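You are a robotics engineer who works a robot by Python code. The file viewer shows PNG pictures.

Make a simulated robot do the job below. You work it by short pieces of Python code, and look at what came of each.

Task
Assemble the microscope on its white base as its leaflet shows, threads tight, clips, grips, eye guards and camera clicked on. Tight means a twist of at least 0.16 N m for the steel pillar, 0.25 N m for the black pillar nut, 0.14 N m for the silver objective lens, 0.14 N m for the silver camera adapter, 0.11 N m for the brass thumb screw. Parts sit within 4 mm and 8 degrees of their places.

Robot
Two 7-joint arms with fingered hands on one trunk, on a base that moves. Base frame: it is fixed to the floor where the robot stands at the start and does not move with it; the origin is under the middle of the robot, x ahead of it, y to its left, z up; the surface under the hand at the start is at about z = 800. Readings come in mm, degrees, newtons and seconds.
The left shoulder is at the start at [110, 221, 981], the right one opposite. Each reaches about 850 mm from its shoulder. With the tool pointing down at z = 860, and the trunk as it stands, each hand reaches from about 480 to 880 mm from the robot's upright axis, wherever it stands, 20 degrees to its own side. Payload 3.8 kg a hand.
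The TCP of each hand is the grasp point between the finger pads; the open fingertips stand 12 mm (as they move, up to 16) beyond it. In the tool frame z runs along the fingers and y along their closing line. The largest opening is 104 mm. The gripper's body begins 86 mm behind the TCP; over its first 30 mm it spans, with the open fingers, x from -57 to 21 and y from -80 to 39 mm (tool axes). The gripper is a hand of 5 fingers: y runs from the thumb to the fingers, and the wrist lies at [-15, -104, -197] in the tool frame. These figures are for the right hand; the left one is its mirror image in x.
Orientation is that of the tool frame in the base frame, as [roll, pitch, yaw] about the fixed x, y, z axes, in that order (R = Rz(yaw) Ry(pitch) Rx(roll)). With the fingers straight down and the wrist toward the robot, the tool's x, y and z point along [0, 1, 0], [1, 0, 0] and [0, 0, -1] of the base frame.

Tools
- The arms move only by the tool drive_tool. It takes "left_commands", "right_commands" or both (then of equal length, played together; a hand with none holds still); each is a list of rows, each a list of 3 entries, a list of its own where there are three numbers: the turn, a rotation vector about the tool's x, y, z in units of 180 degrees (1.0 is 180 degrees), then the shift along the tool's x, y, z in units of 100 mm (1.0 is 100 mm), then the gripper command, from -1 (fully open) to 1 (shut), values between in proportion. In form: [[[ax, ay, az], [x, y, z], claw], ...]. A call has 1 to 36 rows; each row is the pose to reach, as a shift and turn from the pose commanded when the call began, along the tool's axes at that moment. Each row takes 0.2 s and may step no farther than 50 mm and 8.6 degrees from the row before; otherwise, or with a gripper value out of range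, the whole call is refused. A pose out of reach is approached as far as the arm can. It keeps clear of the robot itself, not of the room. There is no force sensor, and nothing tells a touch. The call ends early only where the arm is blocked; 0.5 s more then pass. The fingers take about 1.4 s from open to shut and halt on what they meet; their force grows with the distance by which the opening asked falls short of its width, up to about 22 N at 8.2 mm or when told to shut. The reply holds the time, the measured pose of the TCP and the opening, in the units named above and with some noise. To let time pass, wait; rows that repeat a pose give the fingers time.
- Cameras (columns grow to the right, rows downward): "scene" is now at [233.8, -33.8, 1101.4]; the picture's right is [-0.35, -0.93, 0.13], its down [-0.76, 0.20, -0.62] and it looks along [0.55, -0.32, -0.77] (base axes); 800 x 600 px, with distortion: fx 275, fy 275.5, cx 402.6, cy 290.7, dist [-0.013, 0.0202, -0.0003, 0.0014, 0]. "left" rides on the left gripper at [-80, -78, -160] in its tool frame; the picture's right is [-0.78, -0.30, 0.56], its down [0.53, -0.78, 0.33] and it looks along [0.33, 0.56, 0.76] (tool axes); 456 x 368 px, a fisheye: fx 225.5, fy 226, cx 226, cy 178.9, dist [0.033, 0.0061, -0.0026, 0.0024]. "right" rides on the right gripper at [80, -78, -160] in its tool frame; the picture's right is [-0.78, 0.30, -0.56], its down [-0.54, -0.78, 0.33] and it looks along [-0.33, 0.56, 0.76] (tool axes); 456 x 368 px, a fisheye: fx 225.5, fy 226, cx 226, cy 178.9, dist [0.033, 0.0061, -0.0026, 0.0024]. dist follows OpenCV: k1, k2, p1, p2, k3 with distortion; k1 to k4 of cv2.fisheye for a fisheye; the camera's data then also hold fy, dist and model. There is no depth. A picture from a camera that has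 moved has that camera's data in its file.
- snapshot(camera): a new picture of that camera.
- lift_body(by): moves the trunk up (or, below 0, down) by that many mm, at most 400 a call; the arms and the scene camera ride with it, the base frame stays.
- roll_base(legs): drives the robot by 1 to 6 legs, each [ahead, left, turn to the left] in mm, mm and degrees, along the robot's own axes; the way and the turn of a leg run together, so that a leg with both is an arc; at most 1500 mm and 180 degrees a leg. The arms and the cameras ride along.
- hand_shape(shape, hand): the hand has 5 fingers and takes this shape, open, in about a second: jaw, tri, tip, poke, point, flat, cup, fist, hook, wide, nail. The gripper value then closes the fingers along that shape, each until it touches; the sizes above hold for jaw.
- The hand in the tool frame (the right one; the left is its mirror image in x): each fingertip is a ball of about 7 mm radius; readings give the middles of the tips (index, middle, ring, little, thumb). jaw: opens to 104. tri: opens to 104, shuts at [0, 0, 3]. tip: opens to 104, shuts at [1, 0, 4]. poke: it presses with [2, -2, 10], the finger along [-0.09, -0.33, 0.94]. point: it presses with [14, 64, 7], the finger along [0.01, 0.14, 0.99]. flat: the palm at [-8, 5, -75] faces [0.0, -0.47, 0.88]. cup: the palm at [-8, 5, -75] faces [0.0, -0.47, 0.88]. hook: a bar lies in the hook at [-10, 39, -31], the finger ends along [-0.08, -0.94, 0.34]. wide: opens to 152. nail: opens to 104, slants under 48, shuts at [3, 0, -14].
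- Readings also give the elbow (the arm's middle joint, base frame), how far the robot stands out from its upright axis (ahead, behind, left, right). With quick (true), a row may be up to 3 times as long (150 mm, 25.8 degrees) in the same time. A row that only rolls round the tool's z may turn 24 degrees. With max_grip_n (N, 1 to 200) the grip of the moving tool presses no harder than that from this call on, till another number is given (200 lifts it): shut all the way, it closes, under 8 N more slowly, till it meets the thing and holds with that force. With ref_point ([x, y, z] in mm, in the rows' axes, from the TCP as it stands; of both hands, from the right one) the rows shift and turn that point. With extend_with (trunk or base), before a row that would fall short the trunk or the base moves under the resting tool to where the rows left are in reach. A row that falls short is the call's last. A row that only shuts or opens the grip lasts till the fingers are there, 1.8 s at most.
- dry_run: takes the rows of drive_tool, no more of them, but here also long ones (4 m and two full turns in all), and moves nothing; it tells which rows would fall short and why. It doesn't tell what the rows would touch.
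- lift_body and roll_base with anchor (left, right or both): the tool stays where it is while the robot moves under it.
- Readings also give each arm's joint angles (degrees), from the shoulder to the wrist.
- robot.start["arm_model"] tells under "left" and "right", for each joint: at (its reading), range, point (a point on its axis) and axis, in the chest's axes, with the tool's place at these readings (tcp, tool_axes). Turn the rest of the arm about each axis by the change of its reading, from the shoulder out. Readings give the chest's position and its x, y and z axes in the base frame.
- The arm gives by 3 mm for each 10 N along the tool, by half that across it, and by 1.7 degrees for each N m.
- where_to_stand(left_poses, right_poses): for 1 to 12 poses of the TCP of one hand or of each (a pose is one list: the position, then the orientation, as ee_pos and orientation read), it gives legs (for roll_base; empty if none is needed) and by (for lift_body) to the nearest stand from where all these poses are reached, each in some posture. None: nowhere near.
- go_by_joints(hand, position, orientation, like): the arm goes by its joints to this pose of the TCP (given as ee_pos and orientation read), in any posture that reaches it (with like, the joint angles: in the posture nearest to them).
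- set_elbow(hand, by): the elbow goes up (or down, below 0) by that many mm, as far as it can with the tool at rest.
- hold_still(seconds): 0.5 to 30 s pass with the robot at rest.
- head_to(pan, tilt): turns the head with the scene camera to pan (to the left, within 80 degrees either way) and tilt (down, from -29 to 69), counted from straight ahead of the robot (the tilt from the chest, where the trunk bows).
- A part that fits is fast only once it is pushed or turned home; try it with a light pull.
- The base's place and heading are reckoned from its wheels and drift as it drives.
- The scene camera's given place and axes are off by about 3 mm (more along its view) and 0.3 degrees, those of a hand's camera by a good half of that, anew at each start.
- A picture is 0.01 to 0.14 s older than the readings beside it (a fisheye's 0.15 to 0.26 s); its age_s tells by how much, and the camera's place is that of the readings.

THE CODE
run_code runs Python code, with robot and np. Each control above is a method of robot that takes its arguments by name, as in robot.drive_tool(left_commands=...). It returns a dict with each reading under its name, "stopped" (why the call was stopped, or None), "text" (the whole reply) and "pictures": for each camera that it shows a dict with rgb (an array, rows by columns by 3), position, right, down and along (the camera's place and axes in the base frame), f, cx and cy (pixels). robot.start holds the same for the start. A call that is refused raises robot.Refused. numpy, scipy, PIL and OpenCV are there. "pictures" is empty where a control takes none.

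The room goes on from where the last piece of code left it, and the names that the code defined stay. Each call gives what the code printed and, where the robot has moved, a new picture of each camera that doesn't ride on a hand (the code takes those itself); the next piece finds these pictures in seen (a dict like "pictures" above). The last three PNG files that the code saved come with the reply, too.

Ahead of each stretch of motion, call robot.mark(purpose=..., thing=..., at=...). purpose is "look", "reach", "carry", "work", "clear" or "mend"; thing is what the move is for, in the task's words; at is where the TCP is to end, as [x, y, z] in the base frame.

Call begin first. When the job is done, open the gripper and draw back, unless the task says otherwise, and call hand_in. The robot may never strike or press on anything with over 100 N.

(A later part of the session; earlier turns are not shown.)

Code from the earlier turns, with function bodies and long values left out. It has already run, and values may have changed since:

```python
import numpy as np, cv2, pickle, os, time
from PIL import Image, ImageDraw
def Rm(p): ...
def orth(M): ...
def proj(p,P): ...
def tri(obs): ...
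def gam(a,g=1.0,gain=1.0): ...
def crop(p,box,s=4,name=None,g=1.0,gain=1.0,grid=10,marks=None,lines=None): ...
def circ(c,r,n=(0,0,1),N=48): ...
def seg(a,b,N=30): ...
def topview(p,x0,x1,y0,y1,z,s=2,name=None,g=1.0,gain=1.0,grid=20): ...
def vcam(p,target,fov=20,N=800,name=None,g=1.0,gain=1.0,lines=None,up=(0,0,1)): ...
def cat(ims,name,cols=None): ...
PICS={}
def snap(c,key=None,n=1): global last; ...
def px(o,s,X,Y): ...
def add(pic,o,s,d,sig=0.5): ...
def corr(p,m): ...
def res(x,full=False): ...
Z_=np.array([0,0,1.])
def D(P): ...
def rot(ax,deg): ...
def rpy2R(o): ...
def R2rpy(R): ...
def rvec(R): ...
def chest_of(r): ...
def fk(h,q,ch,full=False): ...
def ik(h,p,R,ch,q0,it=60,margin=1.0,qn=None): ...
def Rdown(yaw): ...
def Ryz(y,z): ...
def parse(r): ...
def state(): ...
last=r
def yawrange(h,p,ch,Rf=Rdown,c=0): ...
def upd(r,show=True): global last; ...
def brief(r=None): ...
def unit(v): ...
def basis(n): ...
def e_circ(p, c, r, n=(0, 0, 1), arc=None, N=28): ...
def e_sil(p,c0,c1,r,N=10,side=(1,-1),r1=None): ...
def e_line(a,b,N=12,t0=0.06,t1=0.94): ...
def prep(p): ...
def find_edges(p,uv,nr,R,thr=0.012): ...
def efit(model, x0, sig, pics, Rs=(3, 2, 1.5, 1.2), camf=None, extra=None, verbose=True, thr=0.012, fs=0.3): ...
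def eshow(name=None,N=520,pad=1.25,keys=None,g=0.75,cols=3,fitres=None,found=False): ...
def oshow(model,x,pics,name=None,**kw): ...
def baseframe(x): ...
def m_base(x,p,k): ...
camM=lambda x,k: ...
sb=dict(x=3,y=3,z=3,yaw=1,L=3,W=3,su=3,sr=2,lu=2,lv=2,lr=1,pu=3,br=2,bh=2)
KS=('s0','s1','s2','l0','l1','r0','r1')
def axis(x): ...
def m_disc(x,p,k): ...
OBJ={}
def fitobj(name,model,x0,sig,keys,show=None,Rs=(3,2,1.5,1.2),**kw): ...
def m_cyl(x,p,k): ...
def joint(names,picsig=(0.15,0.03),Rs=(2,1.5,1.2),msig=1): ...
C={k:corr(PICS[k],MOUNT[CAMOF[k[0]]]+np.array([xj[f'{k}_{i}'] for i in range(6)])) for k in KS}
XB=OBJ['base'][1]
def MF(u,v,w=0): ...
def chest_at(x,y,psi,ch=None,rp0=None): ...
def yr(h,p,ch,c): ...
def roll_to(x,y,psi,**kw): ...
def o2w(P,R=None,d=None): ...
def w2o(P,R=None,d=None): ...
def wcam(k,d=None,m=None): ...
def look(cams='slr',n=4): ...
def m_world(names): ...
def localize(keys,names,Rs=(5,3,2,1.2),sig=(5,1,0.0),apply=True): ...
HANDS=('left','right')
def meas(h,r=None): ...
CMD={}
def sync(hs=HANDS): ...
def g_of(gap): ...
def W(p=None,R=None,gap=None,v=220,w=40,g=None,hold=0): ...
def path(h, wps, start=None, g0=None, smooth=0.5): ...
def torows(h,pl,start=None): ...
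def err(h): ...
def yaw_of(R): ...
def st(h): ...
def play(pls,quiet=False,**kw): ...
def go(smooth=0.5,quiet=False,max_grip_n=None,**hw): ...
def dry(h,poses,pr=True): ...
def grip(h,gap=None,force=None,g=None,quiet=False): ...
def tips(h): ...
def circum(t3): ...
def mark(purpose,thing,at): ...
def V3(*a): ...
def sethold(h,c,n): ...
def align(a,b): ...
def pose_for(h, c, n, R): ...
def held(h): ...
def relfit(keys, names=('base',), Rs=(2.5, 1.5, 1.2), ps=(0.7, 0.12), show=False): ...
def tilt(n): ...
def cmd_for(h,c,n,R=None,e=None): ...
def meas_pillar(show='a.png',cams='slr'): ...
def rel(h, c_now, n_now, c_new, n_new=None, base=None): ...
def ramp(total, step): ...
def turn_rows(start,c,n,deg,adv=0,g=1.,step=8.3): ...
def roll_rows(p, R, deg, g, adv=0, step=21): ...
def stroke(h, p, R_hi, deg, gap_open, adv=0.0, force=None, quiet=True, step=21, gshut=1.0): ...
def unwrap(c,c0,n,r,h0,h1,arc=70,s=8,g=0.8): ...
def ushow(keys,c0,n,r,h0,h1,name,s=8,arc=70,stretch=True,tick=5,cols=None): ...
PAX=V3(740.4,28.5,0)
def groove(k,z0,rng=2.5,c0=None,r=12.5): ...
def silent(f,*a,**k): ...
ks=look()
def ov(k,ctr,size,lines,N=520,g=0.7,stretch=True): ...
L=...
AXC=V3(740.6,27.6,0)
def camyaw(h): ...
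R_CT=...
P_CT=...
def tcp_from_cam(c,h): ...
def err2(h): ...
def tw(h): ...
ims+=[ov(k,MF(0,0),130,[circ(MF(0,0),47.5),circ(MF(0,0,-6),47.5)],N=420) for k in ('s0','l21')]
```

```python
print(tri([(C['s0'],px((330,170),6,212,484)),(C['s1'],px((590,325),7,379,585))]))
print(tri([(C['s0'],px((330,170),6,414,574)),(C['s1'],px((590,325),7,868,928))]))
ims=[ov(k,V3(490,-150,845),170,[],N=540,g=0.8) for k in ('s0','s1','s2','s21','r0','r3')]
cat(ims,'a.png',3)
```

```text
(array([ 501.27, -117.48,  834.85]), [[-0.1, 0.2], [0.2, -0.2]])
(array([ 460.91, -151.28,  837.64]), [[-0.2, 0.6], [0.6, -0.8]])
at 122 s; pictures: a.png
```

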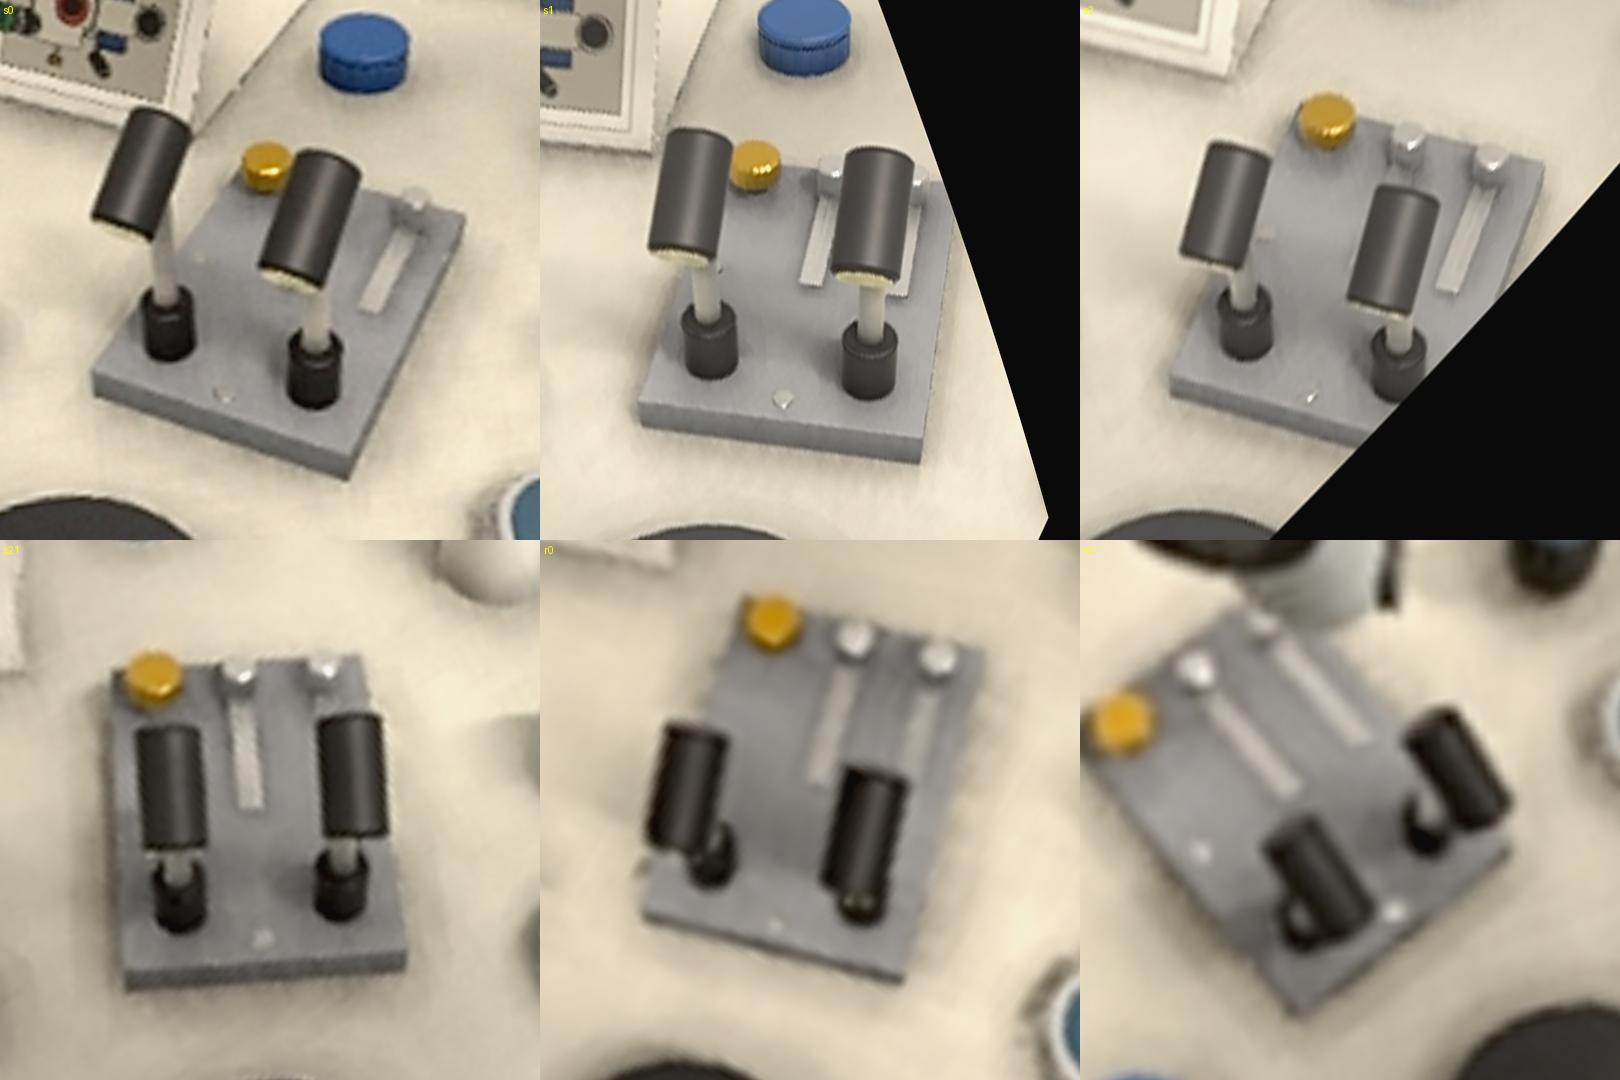

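```python
def T3(d):  # triangulate clicks given in the last ov() tiles: {key:(X,Y)}
    X,r=tri([(ov.q[k],uv) for k,uv in d.items()]); return X,r
print('lamp1 head ctr',T3(dict(s0=(142,172),s1=(150,193),s2=(146,205),s21=(171,250),r0=(147,248),r3=(238,337))))
print('lamp2 head ctr',T3(dict(s0=(311,217),s1=(333,213),s2=(314,250),s21=(353,235),r3=(378,228))))
print('lamp1 face',T3(dict(s0=(122,230),s1=(141,255),s2=(131,261))))
print('lamp2 face',T3(dict(s0=(291,277),s1=(325,275),s2=(300,309))))
print('clip1',T3(dict(s2=(329,137),s21=(240,130),r0=(315,96),r3=(115,130))),'tip',T3(dict(s21=(251,271),r0=(278,245),r3=(213,252),s1=(272,287))))
print('clip2',T3(dict(s0=(413,199),s2=(412,158),s21=(324,127),r0=(398,117))),'tip',T3(dict(s0=(369,311),s2=(368,293),r3=(285,200))))
print('brass',T3(dict(s0=(268,157),s1=(217,156),s2=(248,113),s21=(154,133),r0=(232,80),r3=(42,181))))
for nm,d in dict(FL=dict(s0=(94,371),s1=(100,399),s2=(91,373),s21=(126,432),r0=(104,369)),FR=dict(s0=(351,455),s1=(383,438),s21=(406,410),r0=(365,437)),BR=dict(s0=(465,215),s2=(464,161),s21=(361,115),r0=(447,107))).items(): print(nm,T3(d))
```

```text
lamp1 head ctr (array([ 497.01, -112.51,  890.86]), [[-0.5, 0.7], [1.0, 1.3], [1.0, 0.3], [0.1, -3.5], [-1.3, -0.3], [0.4, 1.9]])
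lamp2 head ctr (array([ 458.22, -147.78,  891.39]), [[-0.9, 0.4], [0.4, 0.4], [2.1, -0.7], [-0.3, -1.6], [0.0, 2.3]])
lamp1 face (array([ 489.68, -103.  ,  878.18]), [[0.1, 0.1], [-0.5, -0.4], [0.3, 0.3]])
lamp2 face (array([ 448.59, -137.34,  880.93]), [[-1.0, 0.6], [0.5, 0.0], [0.4, -0.7]])
clip1 (array([ 545.55, -204.25,  825.17]), [[0.9, -0.4], [-1.2, -1.6], [-0.3, 3.0], [-0.6, -0.6]]) tip (array([ 509.98, -166.14,  811.96]), [[1.4, -2.4], [0.2, -1.6], [0.4, 2.3], [-0.6, 1.8]])
clip2 (array([ 522.89, -223.65,  825.7 ]), [[2.2, 0.7], [-0.6, 0.3], [-0.9, -3.0], [-1.8, 2.3]]) tip (array([ 486.81, -185.79,  814.96]), [[-0.6, 0.8], [0.7, -1.2], [0.2, 0.3]])
brass (array([ 567.42, -183.78,  826.83]), [[-0.6, 1.0], [-2.3, 0.5], [0.4, 0.7], [-0.1, -1.5], [0.9, -1.3], [1.5, -0.6]])
FL (array([502.91, -91.32, 811.39]), [[-1.3, -0.9], [1.8, 1.7], [1.6, 1.8], [0.2, -2.3], [-2.7, -0.6]])
FR (array([ 435.93, -152.58,  811.13]), [[-1.6, 0.9], [-0.9, 0.2], [1.8, -0.6], [0.5, -1.1]])
BR (array([ 523.81, -247.9 ,  809.67]), [[0.5, -0.2], [1.9, 1.0], [-1.9, -2.7], [-1.4, 2.5]])
at 122 s; pictures: none, as the robot has not moved
```

```python
def frame(x):
    n=axis(x); t=np.radians(x['yaw']); a=V3(np.cos(t),np.sin(t),0); a=unit(a-n*(a@n)); return V3(x['x'],x['y'],x['z']),np.array([a,np.cross(n,a),n]).T
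def m_lamp(x,p,k):
    # origin: underside of the foot; yaw: heading of the light
    o,Rr=frame(x); a,b,n=Rr.T; el=np.radians(x['el']); d=a*np.cos(el)-n*np.sin(el); hc=o+n*x['hz']+a*x['ha']; hl=x['hl']/2
    E=[e_sil(p,hc-d*(hl-2),hc+d*(hl-2),x['hr'],N=8)]
    # far end rim of the head, and the lower rim of the foot
    sgn=1 if x.get('_s'+k,None) is None and (p['position']-hc)@d<0 else -1
    E.append(e_circ(p,hc+sgn*d*hl,x['hr'],d,arc='near',N=14))
    E.append(e_circ(p,hc-sgn*d*hl,x['hr'],d,arc='far',N=14))
    E.append(e_sil(p,o+n*2,o+n*(x['fh']-2),x['fr'],N=6)); E.append(e_circ(p,o,x['fr'],n,arc='near',N=14))
    if x.get('stem',1): E.append(e_sil(p,o+n*(x['fh']+2),o+n*(x['fh']+26),x['sr'],N=5))
    if x.get('pin',0): E.append(e_sil(p,o-n*5,o-n*(x['pl']-1),x['pr'],N=5))
    return E
lam=dict(x=501,y=-117.5,z=811,yaw=132.5,el=40,hz=80,ha=6,hl=38,hr=10,fr=8.5,fh=24,sr=4,tx=0,ty=0)
sl=dict(x=2,y=2,z=1,yaw=4,el=5,hz=3,ha=3,hl=3,hr=1,fr=1,sr=1)
for k in ('s3','s21','r3','r4','r0','r1'): pass
ims=fitobj('lamp1',m_lamp,lam,sl,('s0','s1','s2','s21','r0','r3','r4','l0'),N=400,Rs=(2.5,2,1.5,1.2))
lam2=dict(OBJ['lamp1'][1],x=462,y=-152.5)
ims+=fitobj('lamp2',m_lamp,lam2,sl,('s0','s1','s21','r3'),N=400,Rs=(2.5,2,1.5,1.2))
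cat(ims,'a.png',4)
```

```text
x=502.69±0.11 y=-118.48±0.09 z=812.45±0.24 yaw=132.05±0.32 el=38.87±0.66 hz=78.30±0.27 ha=8.21±0.18 hl=34.05±0.13 hr=9.66±0.05 fr=8.61±0.05 sr=4.11±0.08
   {'s0': (57, 59, 0.18), 's1': (57, 59, 0.21), 's2': (56, 59, 0.27), 's21': (57, 59, 0.15), 'r0': (58, 59, 0.21), 'r3': (51, 59, 0.18), 'r4': (54, 59, 0.38), 'l0': (44, 59, 0.12)}
x=464.17±0.15 y=-153.89±0.14 z=812.23±0.29 yaw=132.70±0.22 el=33.58±1.12 hz=78.50±0.33 ha=8.42±0.27 hl=33.52±0.19 hr=9.71±0.04 fr=8.68±0.05 sr=3.96±0.06
   {'s0': (56, 59, 0.11), 's1': (56, 59, 0.15), 's21': (58, 59, 0.1), 'r3': (54, 59, 0.2)}
at 122 s; pictures: a.png
```

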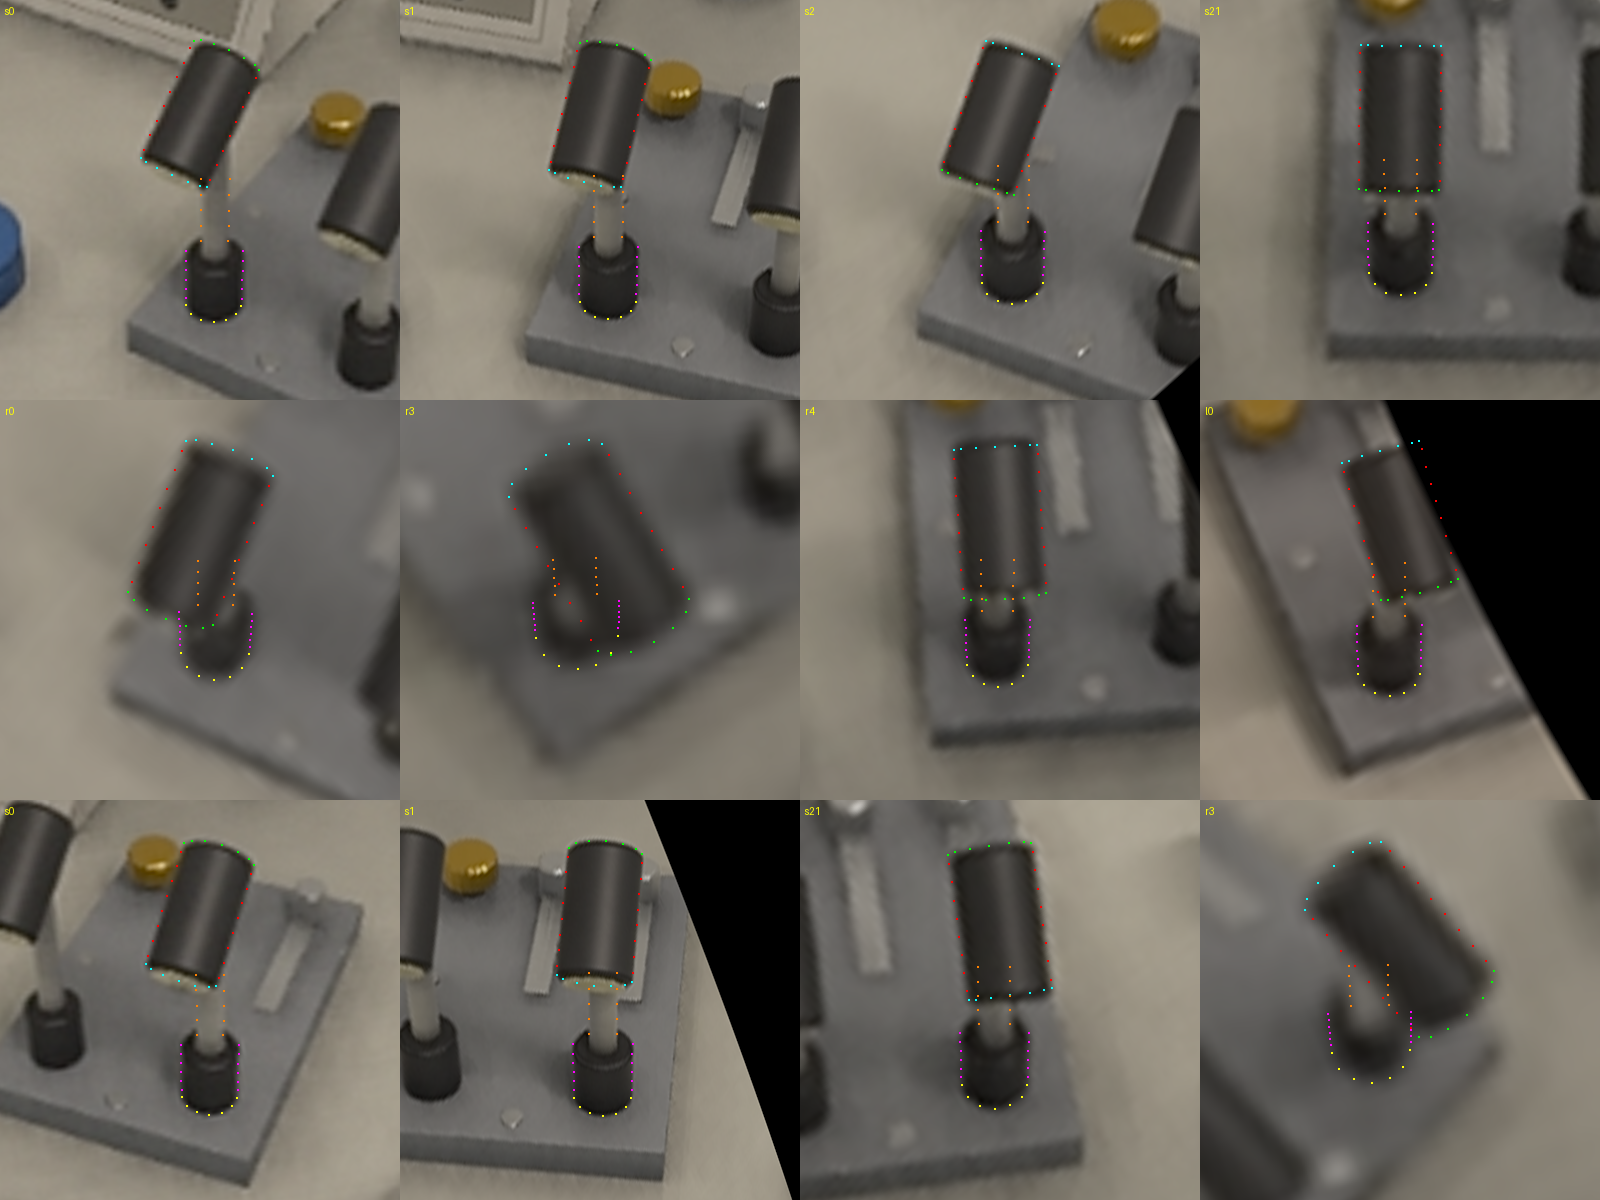

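```python
PL=V3(410.6,-51.4,814)
p,R=CMD['right']
wps=[W(p+[0,0,62],v=150),W([600,-10,1030],Rdown(30),g=-1),W(PL+[5,0,120],Rdown(80)),W(PL+[0,0,32],v=150)]
pl=path('right',wps); dry('right',pl)
```

```text
right dry: every row is in reach
at 122 s; pictures: scene
```

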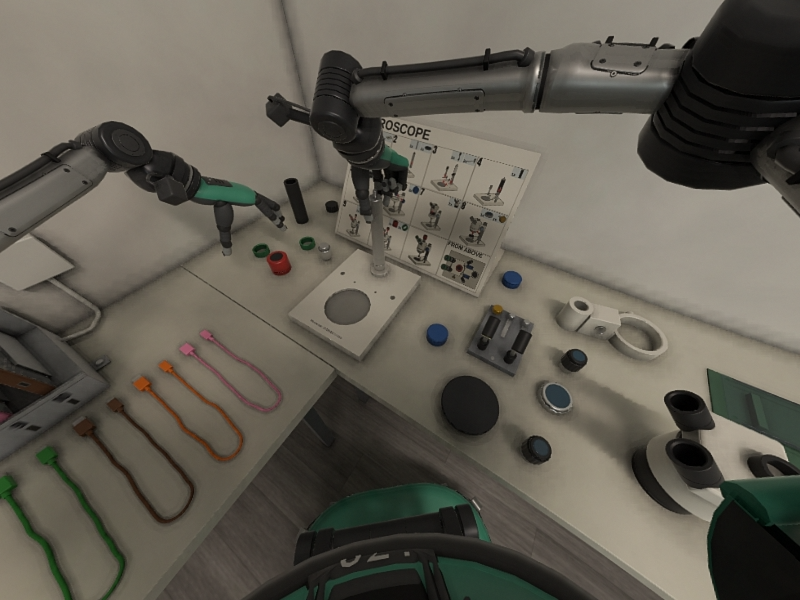

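```python
mark('reach','stage plate',PL+[0,0,2])
play({'right':pl}); tw('right')
ks=look('sr')
silent(relfit,[ks[0]],names=('base','blue1','cam','sleeve'))
for k in ks:
    x=efit(m_cyl,OBJ['plate'][1],dict(x=3,y=3,z=1),{k:C[k]},Rs=(3,2,1.2))
cat([crop(C[ks[1]],(0,0,456,368),s=3,grid=50,lines=[circ(PL,47.5)])],'a.png')
```

```text
r t 126.8 p [410.37 -51.39 846.5 ] z [-0.003, 0.001, -1.0] yaw 80.3 err [-0.23  0.01  0.5 ] [0.03 0.2  0.31] gap 98.5 q [92, 85, -110, 140, 95, -44, -44] elb [190, -381, 1140]
   lag deg [0.31 0.31 0.28] pos [-0.47 -0.92  0.43] gap 98.5 tips [  8.9  58.2   2.7  -9.7  59.    4.1   0.6 -60.1   1.8]
x=410.39±0.20 y=-51.46±0.32 z=807.47±0.86
   {'s22': (20, 28, 0.08)}
x=409.83±0.14 y=-50.07±0.17 z=805.34±0.48
   {'r22': (22, 28, 0.09)}
at 127 s; pictures: scene, a.png
```

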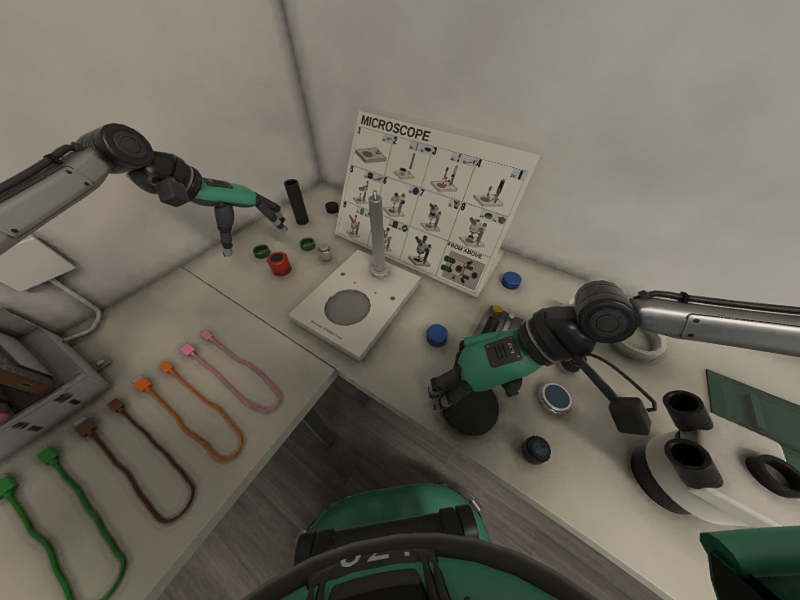

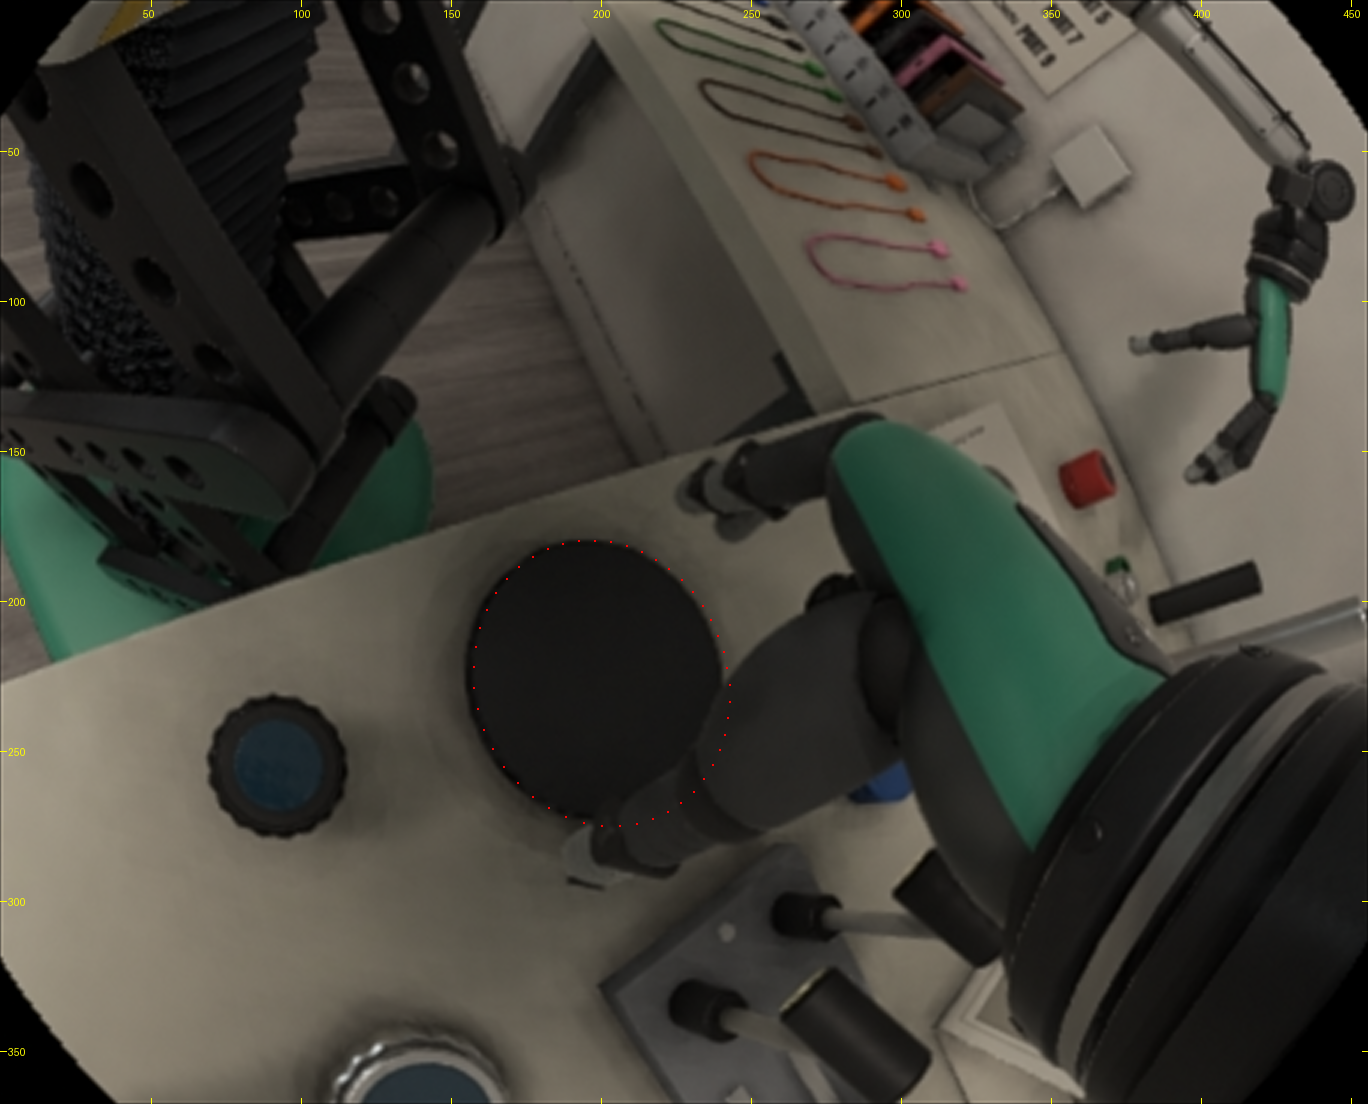

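```python
go(right=[W([410.2,-50.3,815.3],v=60)],smooth=0.4)
grip('right',force=9); print(tips('right')[[0,1,4]].ravel(),circum(tips('right')[[0,1,4]]))
mark('carry','stage plate',MF(0,0,8))
go(right=[W([412,-48,850],v=70)],smooth=0.4); print(tips('right')[[0,1,4]].ravel())
ks=look('sr'); silent(relfit,[ks[0]],names=('base','blue1','cam','sleeve'))
p,R=meas('right')
x=efit(m_cyl,dict(OBJ['plate'][1],x=p[0],y=p[1],z=p[2]-8,tx=0,ty=0),dict(x=3,y=3,z=2,tx=3,ty=3),{k:C[k] for k in ks},Rs=(4,2,1.2))
eshow('a.png',N=600,pad=1.8)
```

```text
r t 128.2 p [409.47 -49.99 816.  ] z [-0.002, 0.0, -1.0] yaw 80.3 err [-0.73  0.31  0.7 ] [0.02 0.1  0.31] gap 98.5 q [94, 82, -118, 138, 92, -39, -44] elb [200, -379, 1138]
r t 129.1 p [409.17 -50.09 816.2 ] z [-0.002, 0.0, -1.0] yaw 80.3 err [-1.03  0.21  0.9 ] [0.02 0.1  0.31] gap 94.8 q [94, 82, -118, 138, 92, -39, -44] elb [200, -379, 1138]
[  9.5  54.2   3.8  -8.3  52.6   4.6  -0.2 -54.1   3. ] (array([ 5.4 , -0.02]), np.float64(54.37199985326678))
r t 130.6 p [413.37 -48.69 850.1 ] z [-0.002, 0.0, -1.0] yaw 80.3 err [ 1.37 -0.69  0.1 ] [0.02 0.1  0.31] gap 89.7 q [97, 84, -114, 140, 96, -44, -42] elb [188, -379, 1143]
[  8.7  51.8   4.1  -8.3  52.6   4.6   0.  -51.5   2.6]
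x=414.86±0.16 y=-46.95±0.18 z=845.55±0.38 tx=1.97±0.50 ty=0.07±0.49
   {'s23': (18, 28, 0.75), 'r23': (19, 28, 0.08)}
at 131 s; pictures: scene, a.png
```

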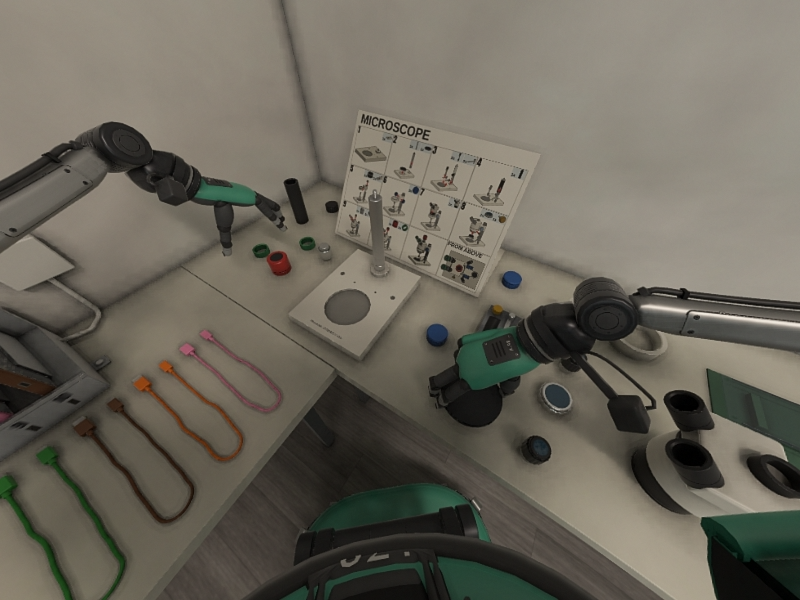

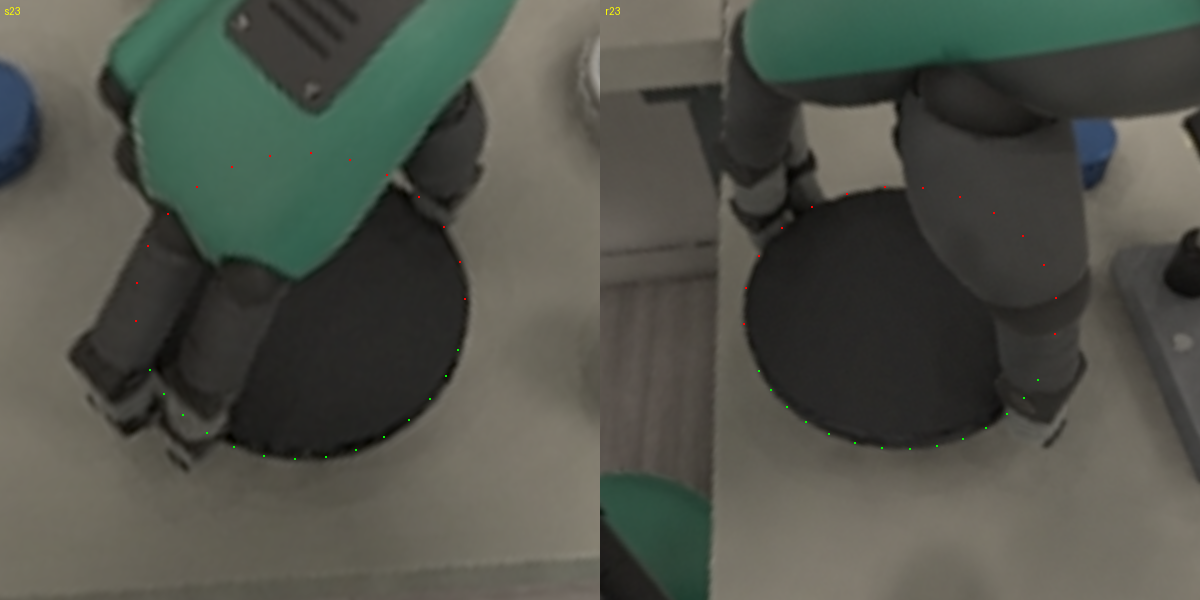

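```python
ST=MF(0,0)
go(right=[W([440,-25,875],v=120),W(ST+[-25,-15,50],Rdown(45),v=160),W(ST+[0,0,19],v=70)],smooth=0.6); print(tips('right')[[0,1,4]].ravel())
ks=look()
for k in ks: C[k]=wcam(k)
p,R=meas('right')
cat([ov(k,ST+[0,0,10],260,[circ(ST,47.5),circ(p+[0,0,-1],47.5)],N=560,stretch=False) for k in ks],'a.png')
```

```text
r t 134.1 p [657.04 117.36 840.8 ] z [-0.0, -0.0, -1.0] yaw 45.2 err [-0.35  1.73  0.03] [-0.    0.    0.21] gap 90.5 q [94, 28, -105, 98, 68, -40, 28] elb [426, -234, 1131]
[  8.7  51.8   4.1  -8.3  52.6   4.6   0.3 -51.1   3.5]
at 134 s; pictures: scene, a.png
```

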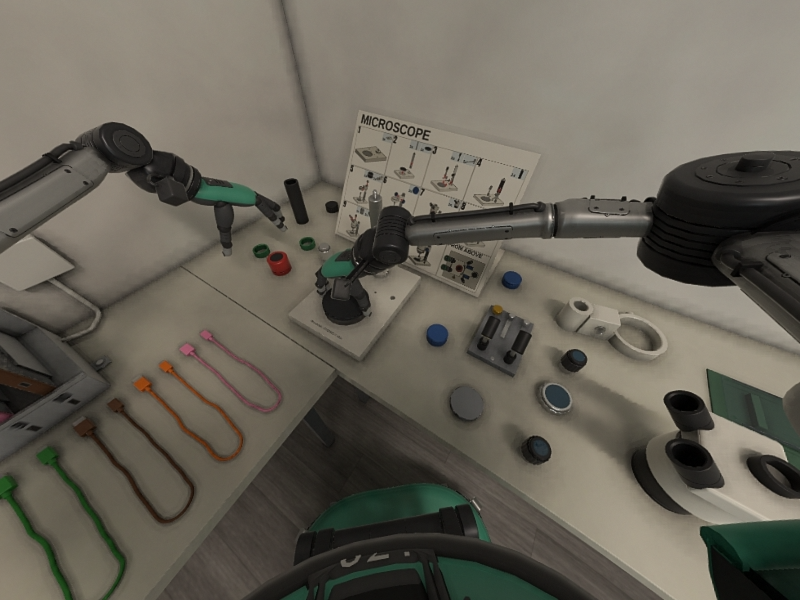

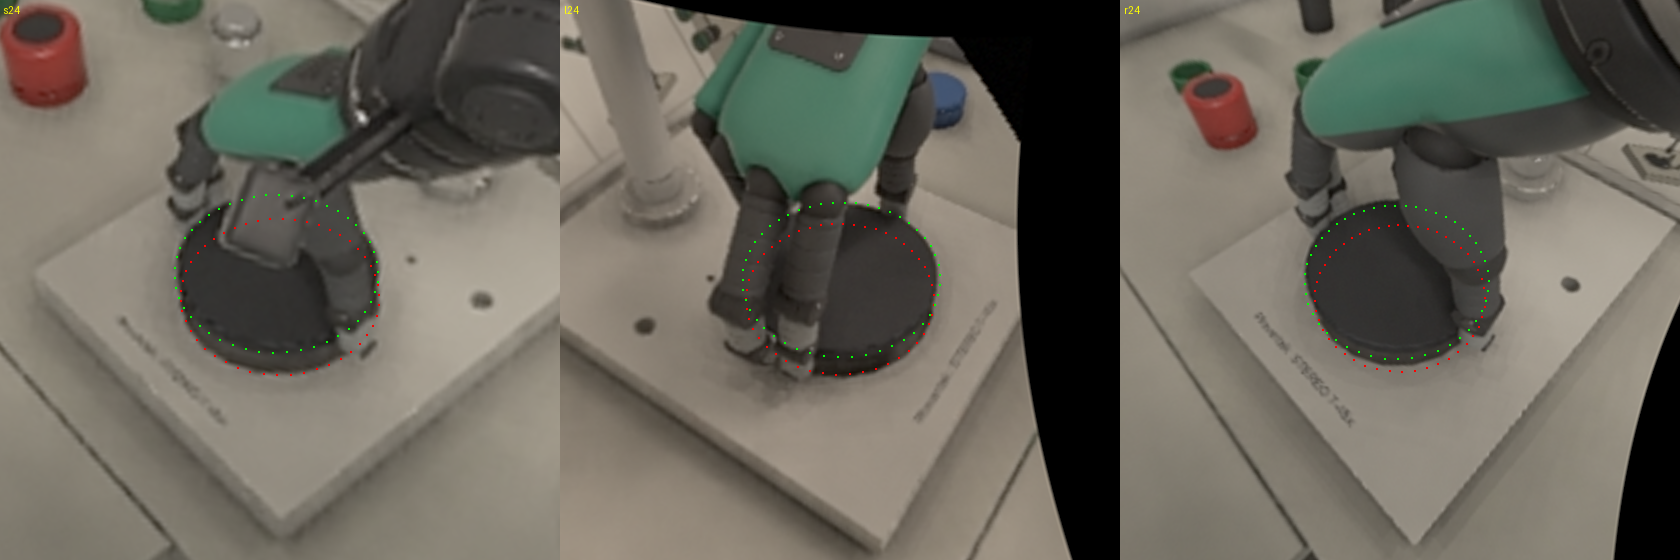

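```python
def m_base2(x,p,k):
    F=baseframe(x); L,W_=x['L']/2,x['W']/2
    E=[e_line(F(-L,W_),F(-L,-W_),24),e_line(F(-L,-W_),F(L,-W_),24),e_line(F(L,-W_),F(L,W_),20),e_line(F(L,W_),F(-L,W_),24)]
    if x.get('rec',1): E.append(e_circ(p,F(x['su'],0),x['sr'],arc=(-50,50),N=28))
    for s in (1,-1):
        if x.get('lamp%d'%s,1): E.append(e_circ(p,F(x['lu'],s*x['lv']),x['lr'],N=10))
    return E
OBJ['base2']=(m_base2,XB,sb,KS)
relfit(ks,names=('base2',),Rs=(4,2.5,1.5,1.2),ps=(1.2,0.2))
def m_plate(x,p,k):
    n=axis(x); c=V3(x['x'],x['y'],x['z'])
    arcs={'s':[(70,125),(-110,-60)],'l':[(70,150)],'r':[(175,290)]}[k[0]]
    return [e_circ(p,c,x['r'],n,arc=a,N=24) for a in arcs]
ims=[ov(k,ST+[0,0,10],240,[e[0] for e in m_base2(XB,C[k],k)],N=560,stretch=False) for k in ks]
ims+=[ov(k,ST+[0,0,10],130,[circ(ST,47.5),circ(p+[0,0,-2],47.5)],N=560,stretch=False,g=0.45) for k in ks]
cat(ims,'a.png',3)
```

```text
s24 [ 0.24  0.48 -1.01 -0.01  0.04  0.11] n 107 shift px [-0.28 -0.19]
l24 [-0.22 -0.73  2.22  0.17  0.21 -0.09] n 88 shift px [0.33 0.69]
r24 [-1.78  2.35 -0.74  0.06 -0.17  0.25] n 104 shift px [ 2.74 -2.65]
at 134 s; pictures: a.png
```

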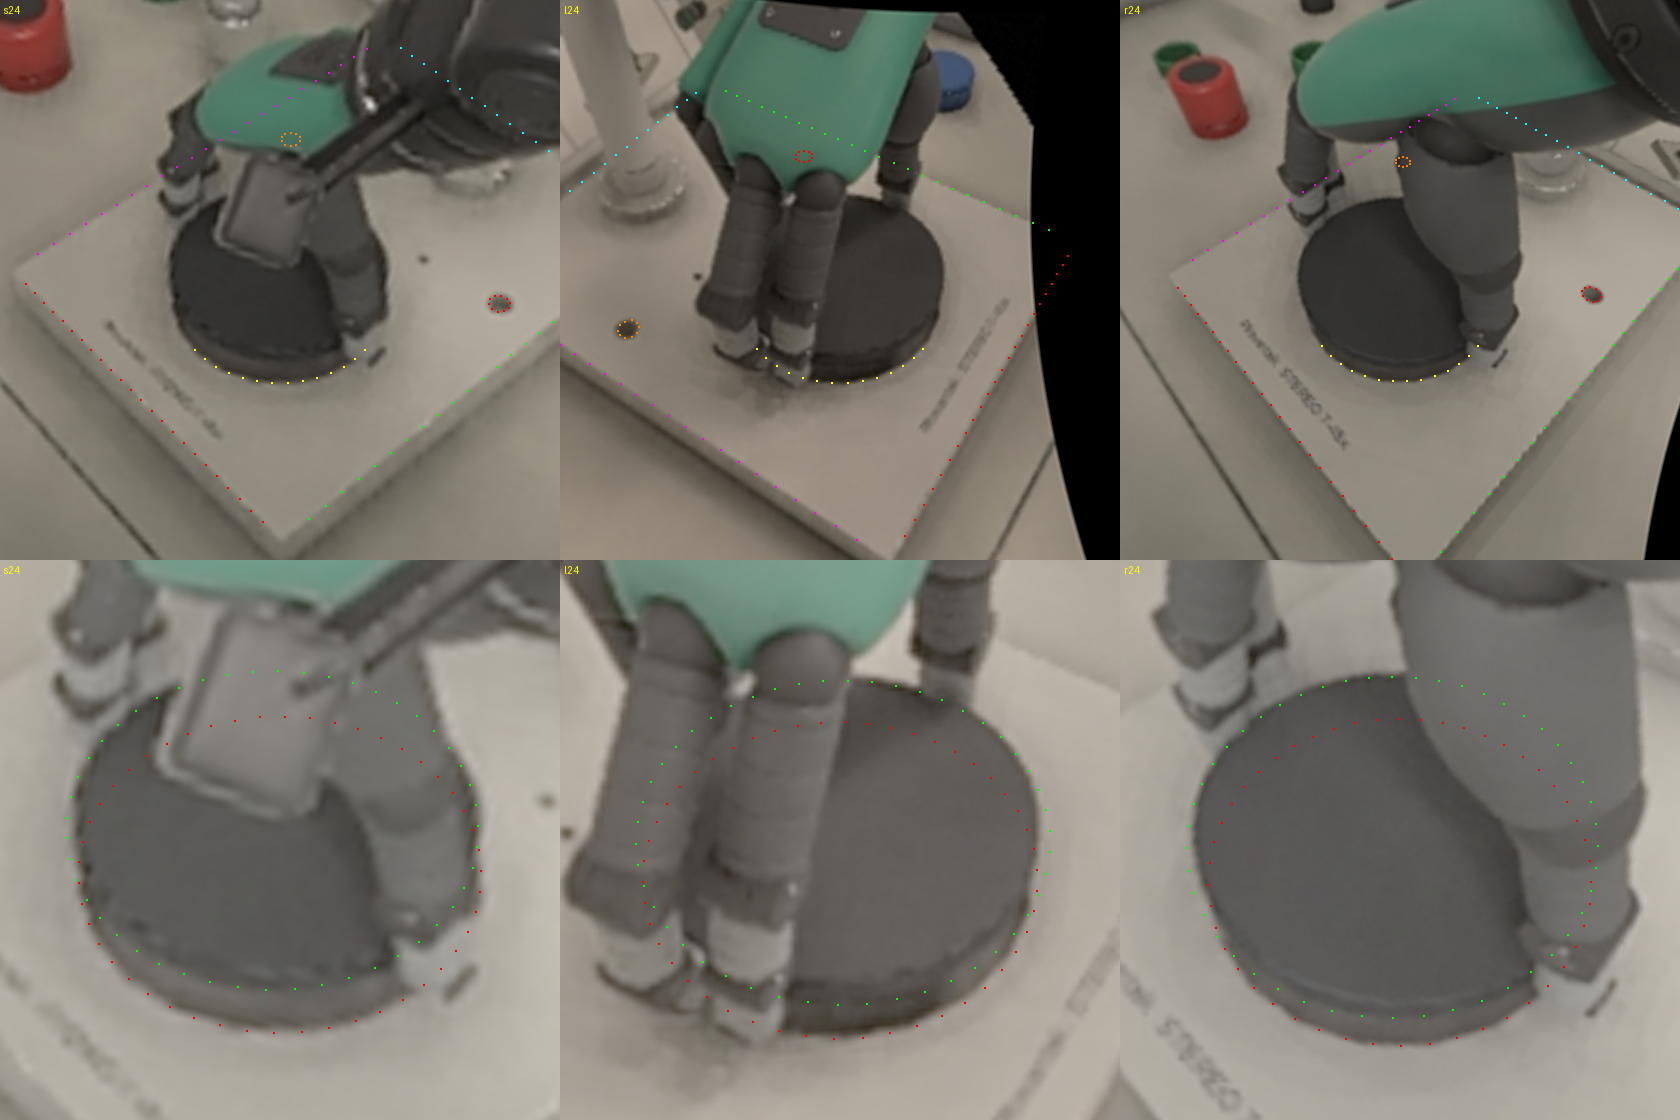

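```python
def m_plate(x,p,k):
    n=axis(x); c=V3(x['x'],x['y'],x['z'])
    top={'s':[(-140,-85),(95,120)],'l':[(85,150),(168,180)],'r':[(185,198),(228,280)]}[k[0]]
    bot={'s':[(-50,25)],'l':[(0,50)],'r':[(-60,30)]}[k[0]]
    return [e_circ(p,c+n*x['h'],x['r'],n,arc=a,N=20) for a in top]+[e_circ(p,c,x['r'],n,arc=a,N=24) for a in bot]
x=efit(m_plate,dict(x=p[0]+1,y=p[1],z=p[2]-7,h=5.5,r=47.4,tx=0,ty=0),dict(x=3,y=3,z=3,tx=3,ty=3,h=1,r=0.3),{k:C[k] for k in ks},Rs=(2.5,1.5,1.2),thr=0.006)
eshow('a.png',N=560,pad=1.3,g=0.45); print(ST)
```

```text
x=658.85±0.18 y=116.66±0.14 z=833.30±0.52 h=7.52±0.62 r=47.26±0.16 tx=2.42±0.35 ty=-0.47±0.39
   {'s24': (32, 32, 0.17), 'l24': (26, 32, 0.28), 'r24': (30, 32, 0.14)}
[657.38 115.63 821.77]
at 134 s; pictures: a.png
```

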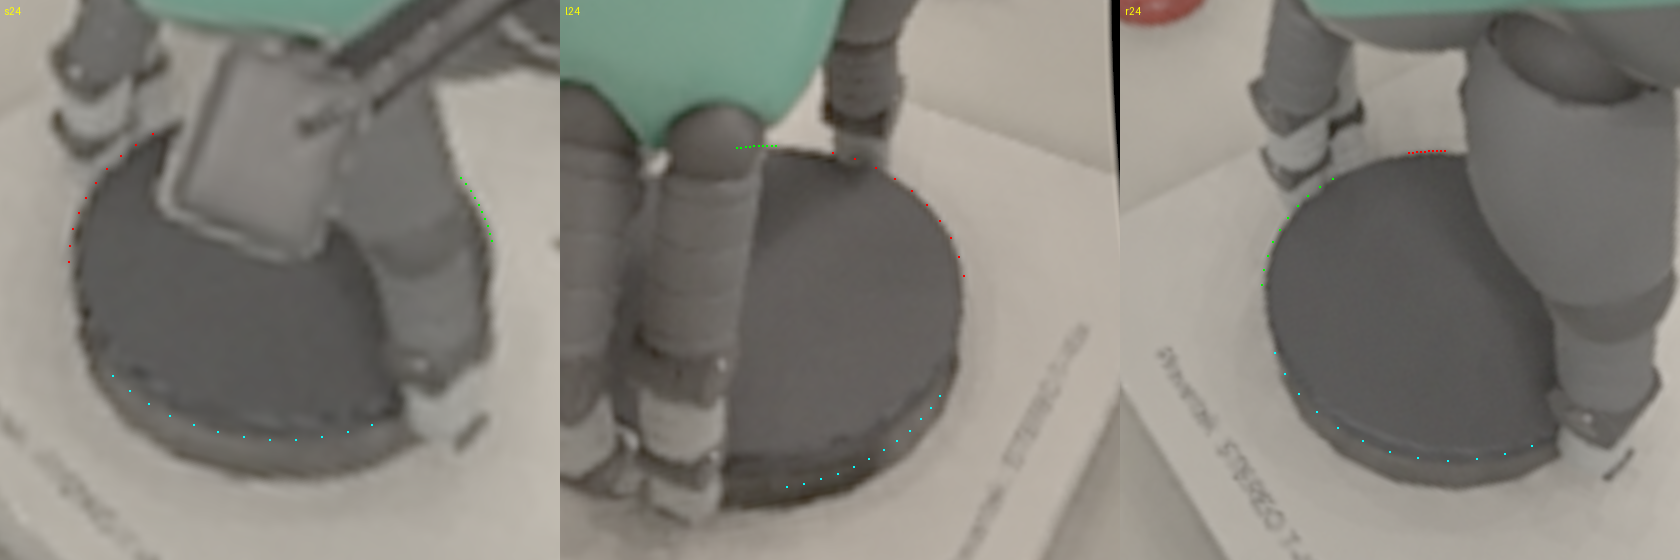

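```python
cn=V3(x['x'],x['y'],x['z']+3.5); nn=axis(x)
pa,Ra=rel('right',cn,nn,[ST[0],ST[1],cn[2]-7.0],Z_)
go(right=[W(pa,Ra,v=15)],smooth=0.3)
ks=look(); relfit(ks,names=('base2',),Rs=(4,2.5,1.5,1.2),ps=(1.2,0.2))
def m_plate(x,p,k):
    n=axis(x); c=V3(x['x'],x['y'],x['z'])
    top={'s':[(-140,-85),(95,120)],'l':[(85,150),(168,180)],'r':[(185,198),(228,280)]}[k[0]]
    return [e_circ(p,c+n*x['h'],x['r'],n,arc=a,N=20) for a in top]
x=efit(m_plate,dict(x=ST[0],y=ST[1],z=826.3,h=7,r=47.26,tx=0,ty=0),dict(x=2,y=2,z=0.7,tx=0.7,ty=0.7),{k:C[k] for k in ks},Rs=(2.5,1.5,1.2),thr=0.006)
cat([ov(k,ST+[0,0,5],130,[circ(ST,47.5),circ([x['x'],x['y'],x['z']+7],47.26,axis(x))],N=560,stretch=False,g=0.45) for k in ks],'a.png')
```

```text
r t 135.2 p [656.84 115.56 835.1 ] z [0.038, -0.011, -0.999] yaw 45.2 err [1.09 0.94 1.38] [-0.17  0.23  0.13] gap 89.8 q [93, 28, -105, 99, 62, -39, 31] elb [424, -235, 1127]
s25 [ 0.35 -0.04 -0.42 -0.06  0.02  0.1 ] n 91 shift px [-0.28 -0.22]
l25 [ 0.17 -0.78  2.39  0.15  0.1  -0.03] n 87 shift px [0.46 0.38]
r25 [-0.57  2.65  0.92  0.06 -0.28  0.38] n 95 shift px [ 2.47 -2.54]
x=658.10±0.22 y=114.96±0.15 z=826.81±0.14 tx=-0.40±0.41 ty=-0.14±0.43
   {'s25': (20, 20, 0.14), 'l25': (15, 20, 0.14), 'r25': (20, 20, 0.09)}
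at 135 s; pictures: scene, a.png
```

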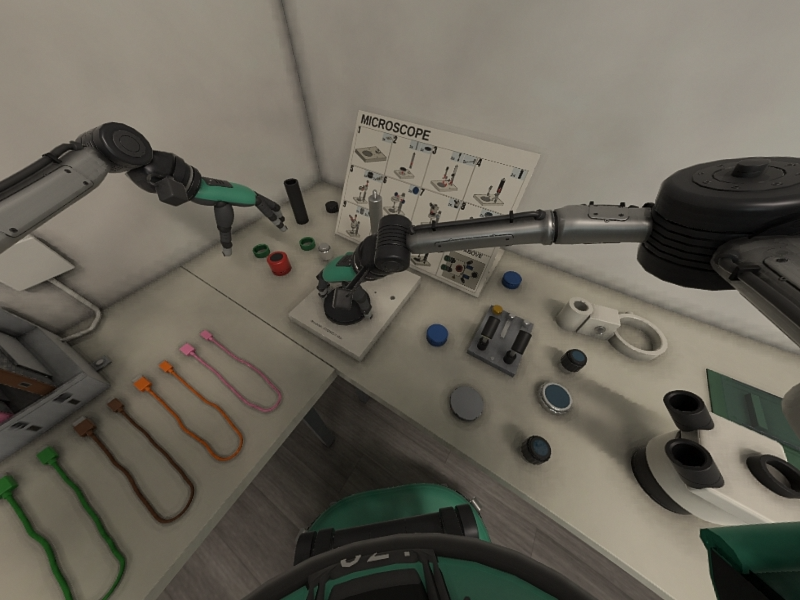

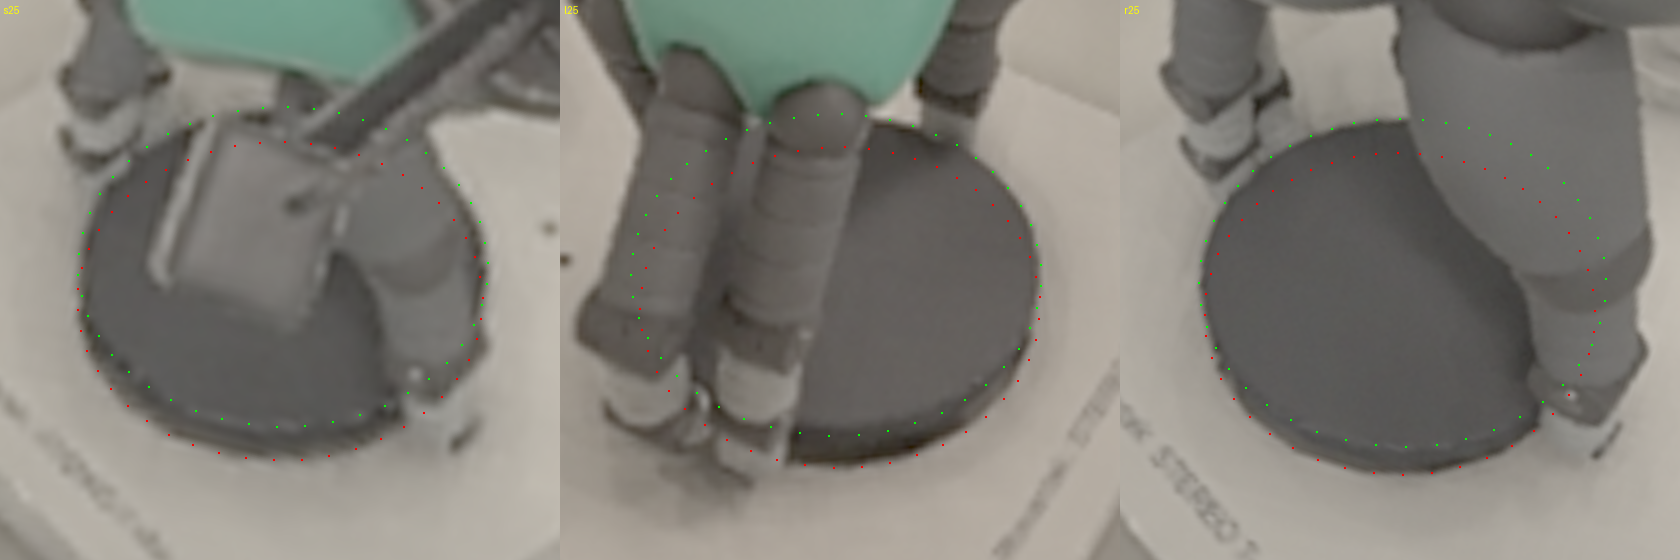

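```python
p,R=CMD['right']
go(right=[W(p+[-0.7,0.7,-1.8],R,v=8,hold=0.2)],smooth=0.2)
mark('clear','stage plate',p+[0,0,20])
grip('right',g=-1,quiet=True)
p,R=CMD['right']
go(right=[W(p+[0,0,14],R,v=50)],smooth=0.3)
ks=look(); XB['rec']=0; relfit(ks,names=('base2',),Rs=(4,2.5,1.5,1.2),ps=(1.2,0.2))
cat([ov(k,ST,130,[circ(ST,47.5)],N=560,stretch=False,g=0.45) for k in ks],'a.png')
```

```text
r t 136.0 p [655.14 116.06 834.6 ] z [0.038, -0.013, -0.999] yaw 45.2 err [0.09 0.74 2.68] [-0.31  0.23  0.22] gap 89.8 q [93, 28, -105, 99, 62, -40, 31] elb [424, -235, 1127]
r t 138.8 p [654.84 115.96 845.8 ] z [0.041, -0.011, -0.999] yaw 45.3 err [-0.21  0.64 -0.12] [-0.17  0.09  0.23] gap 103.2 q [95, 29, -106, 100, 63, -40, 31] elb [422, -236, 1136]
s26 [ 0.42  0.44 -1.   -0.02  0.02  0.08] n 85 shift px [-0.23 -0.22]
l26 [-0.16 -0.97  1.84  0.07  0.19 -0.08] n 77 shift px [0.29 0.59]
r26 [-1.32  1.55  1.59  0.01 -0.17  0.2 ] n 85 shift px [ 2.62 -1.22]
at 139 s; pictures: scene, a.png
```

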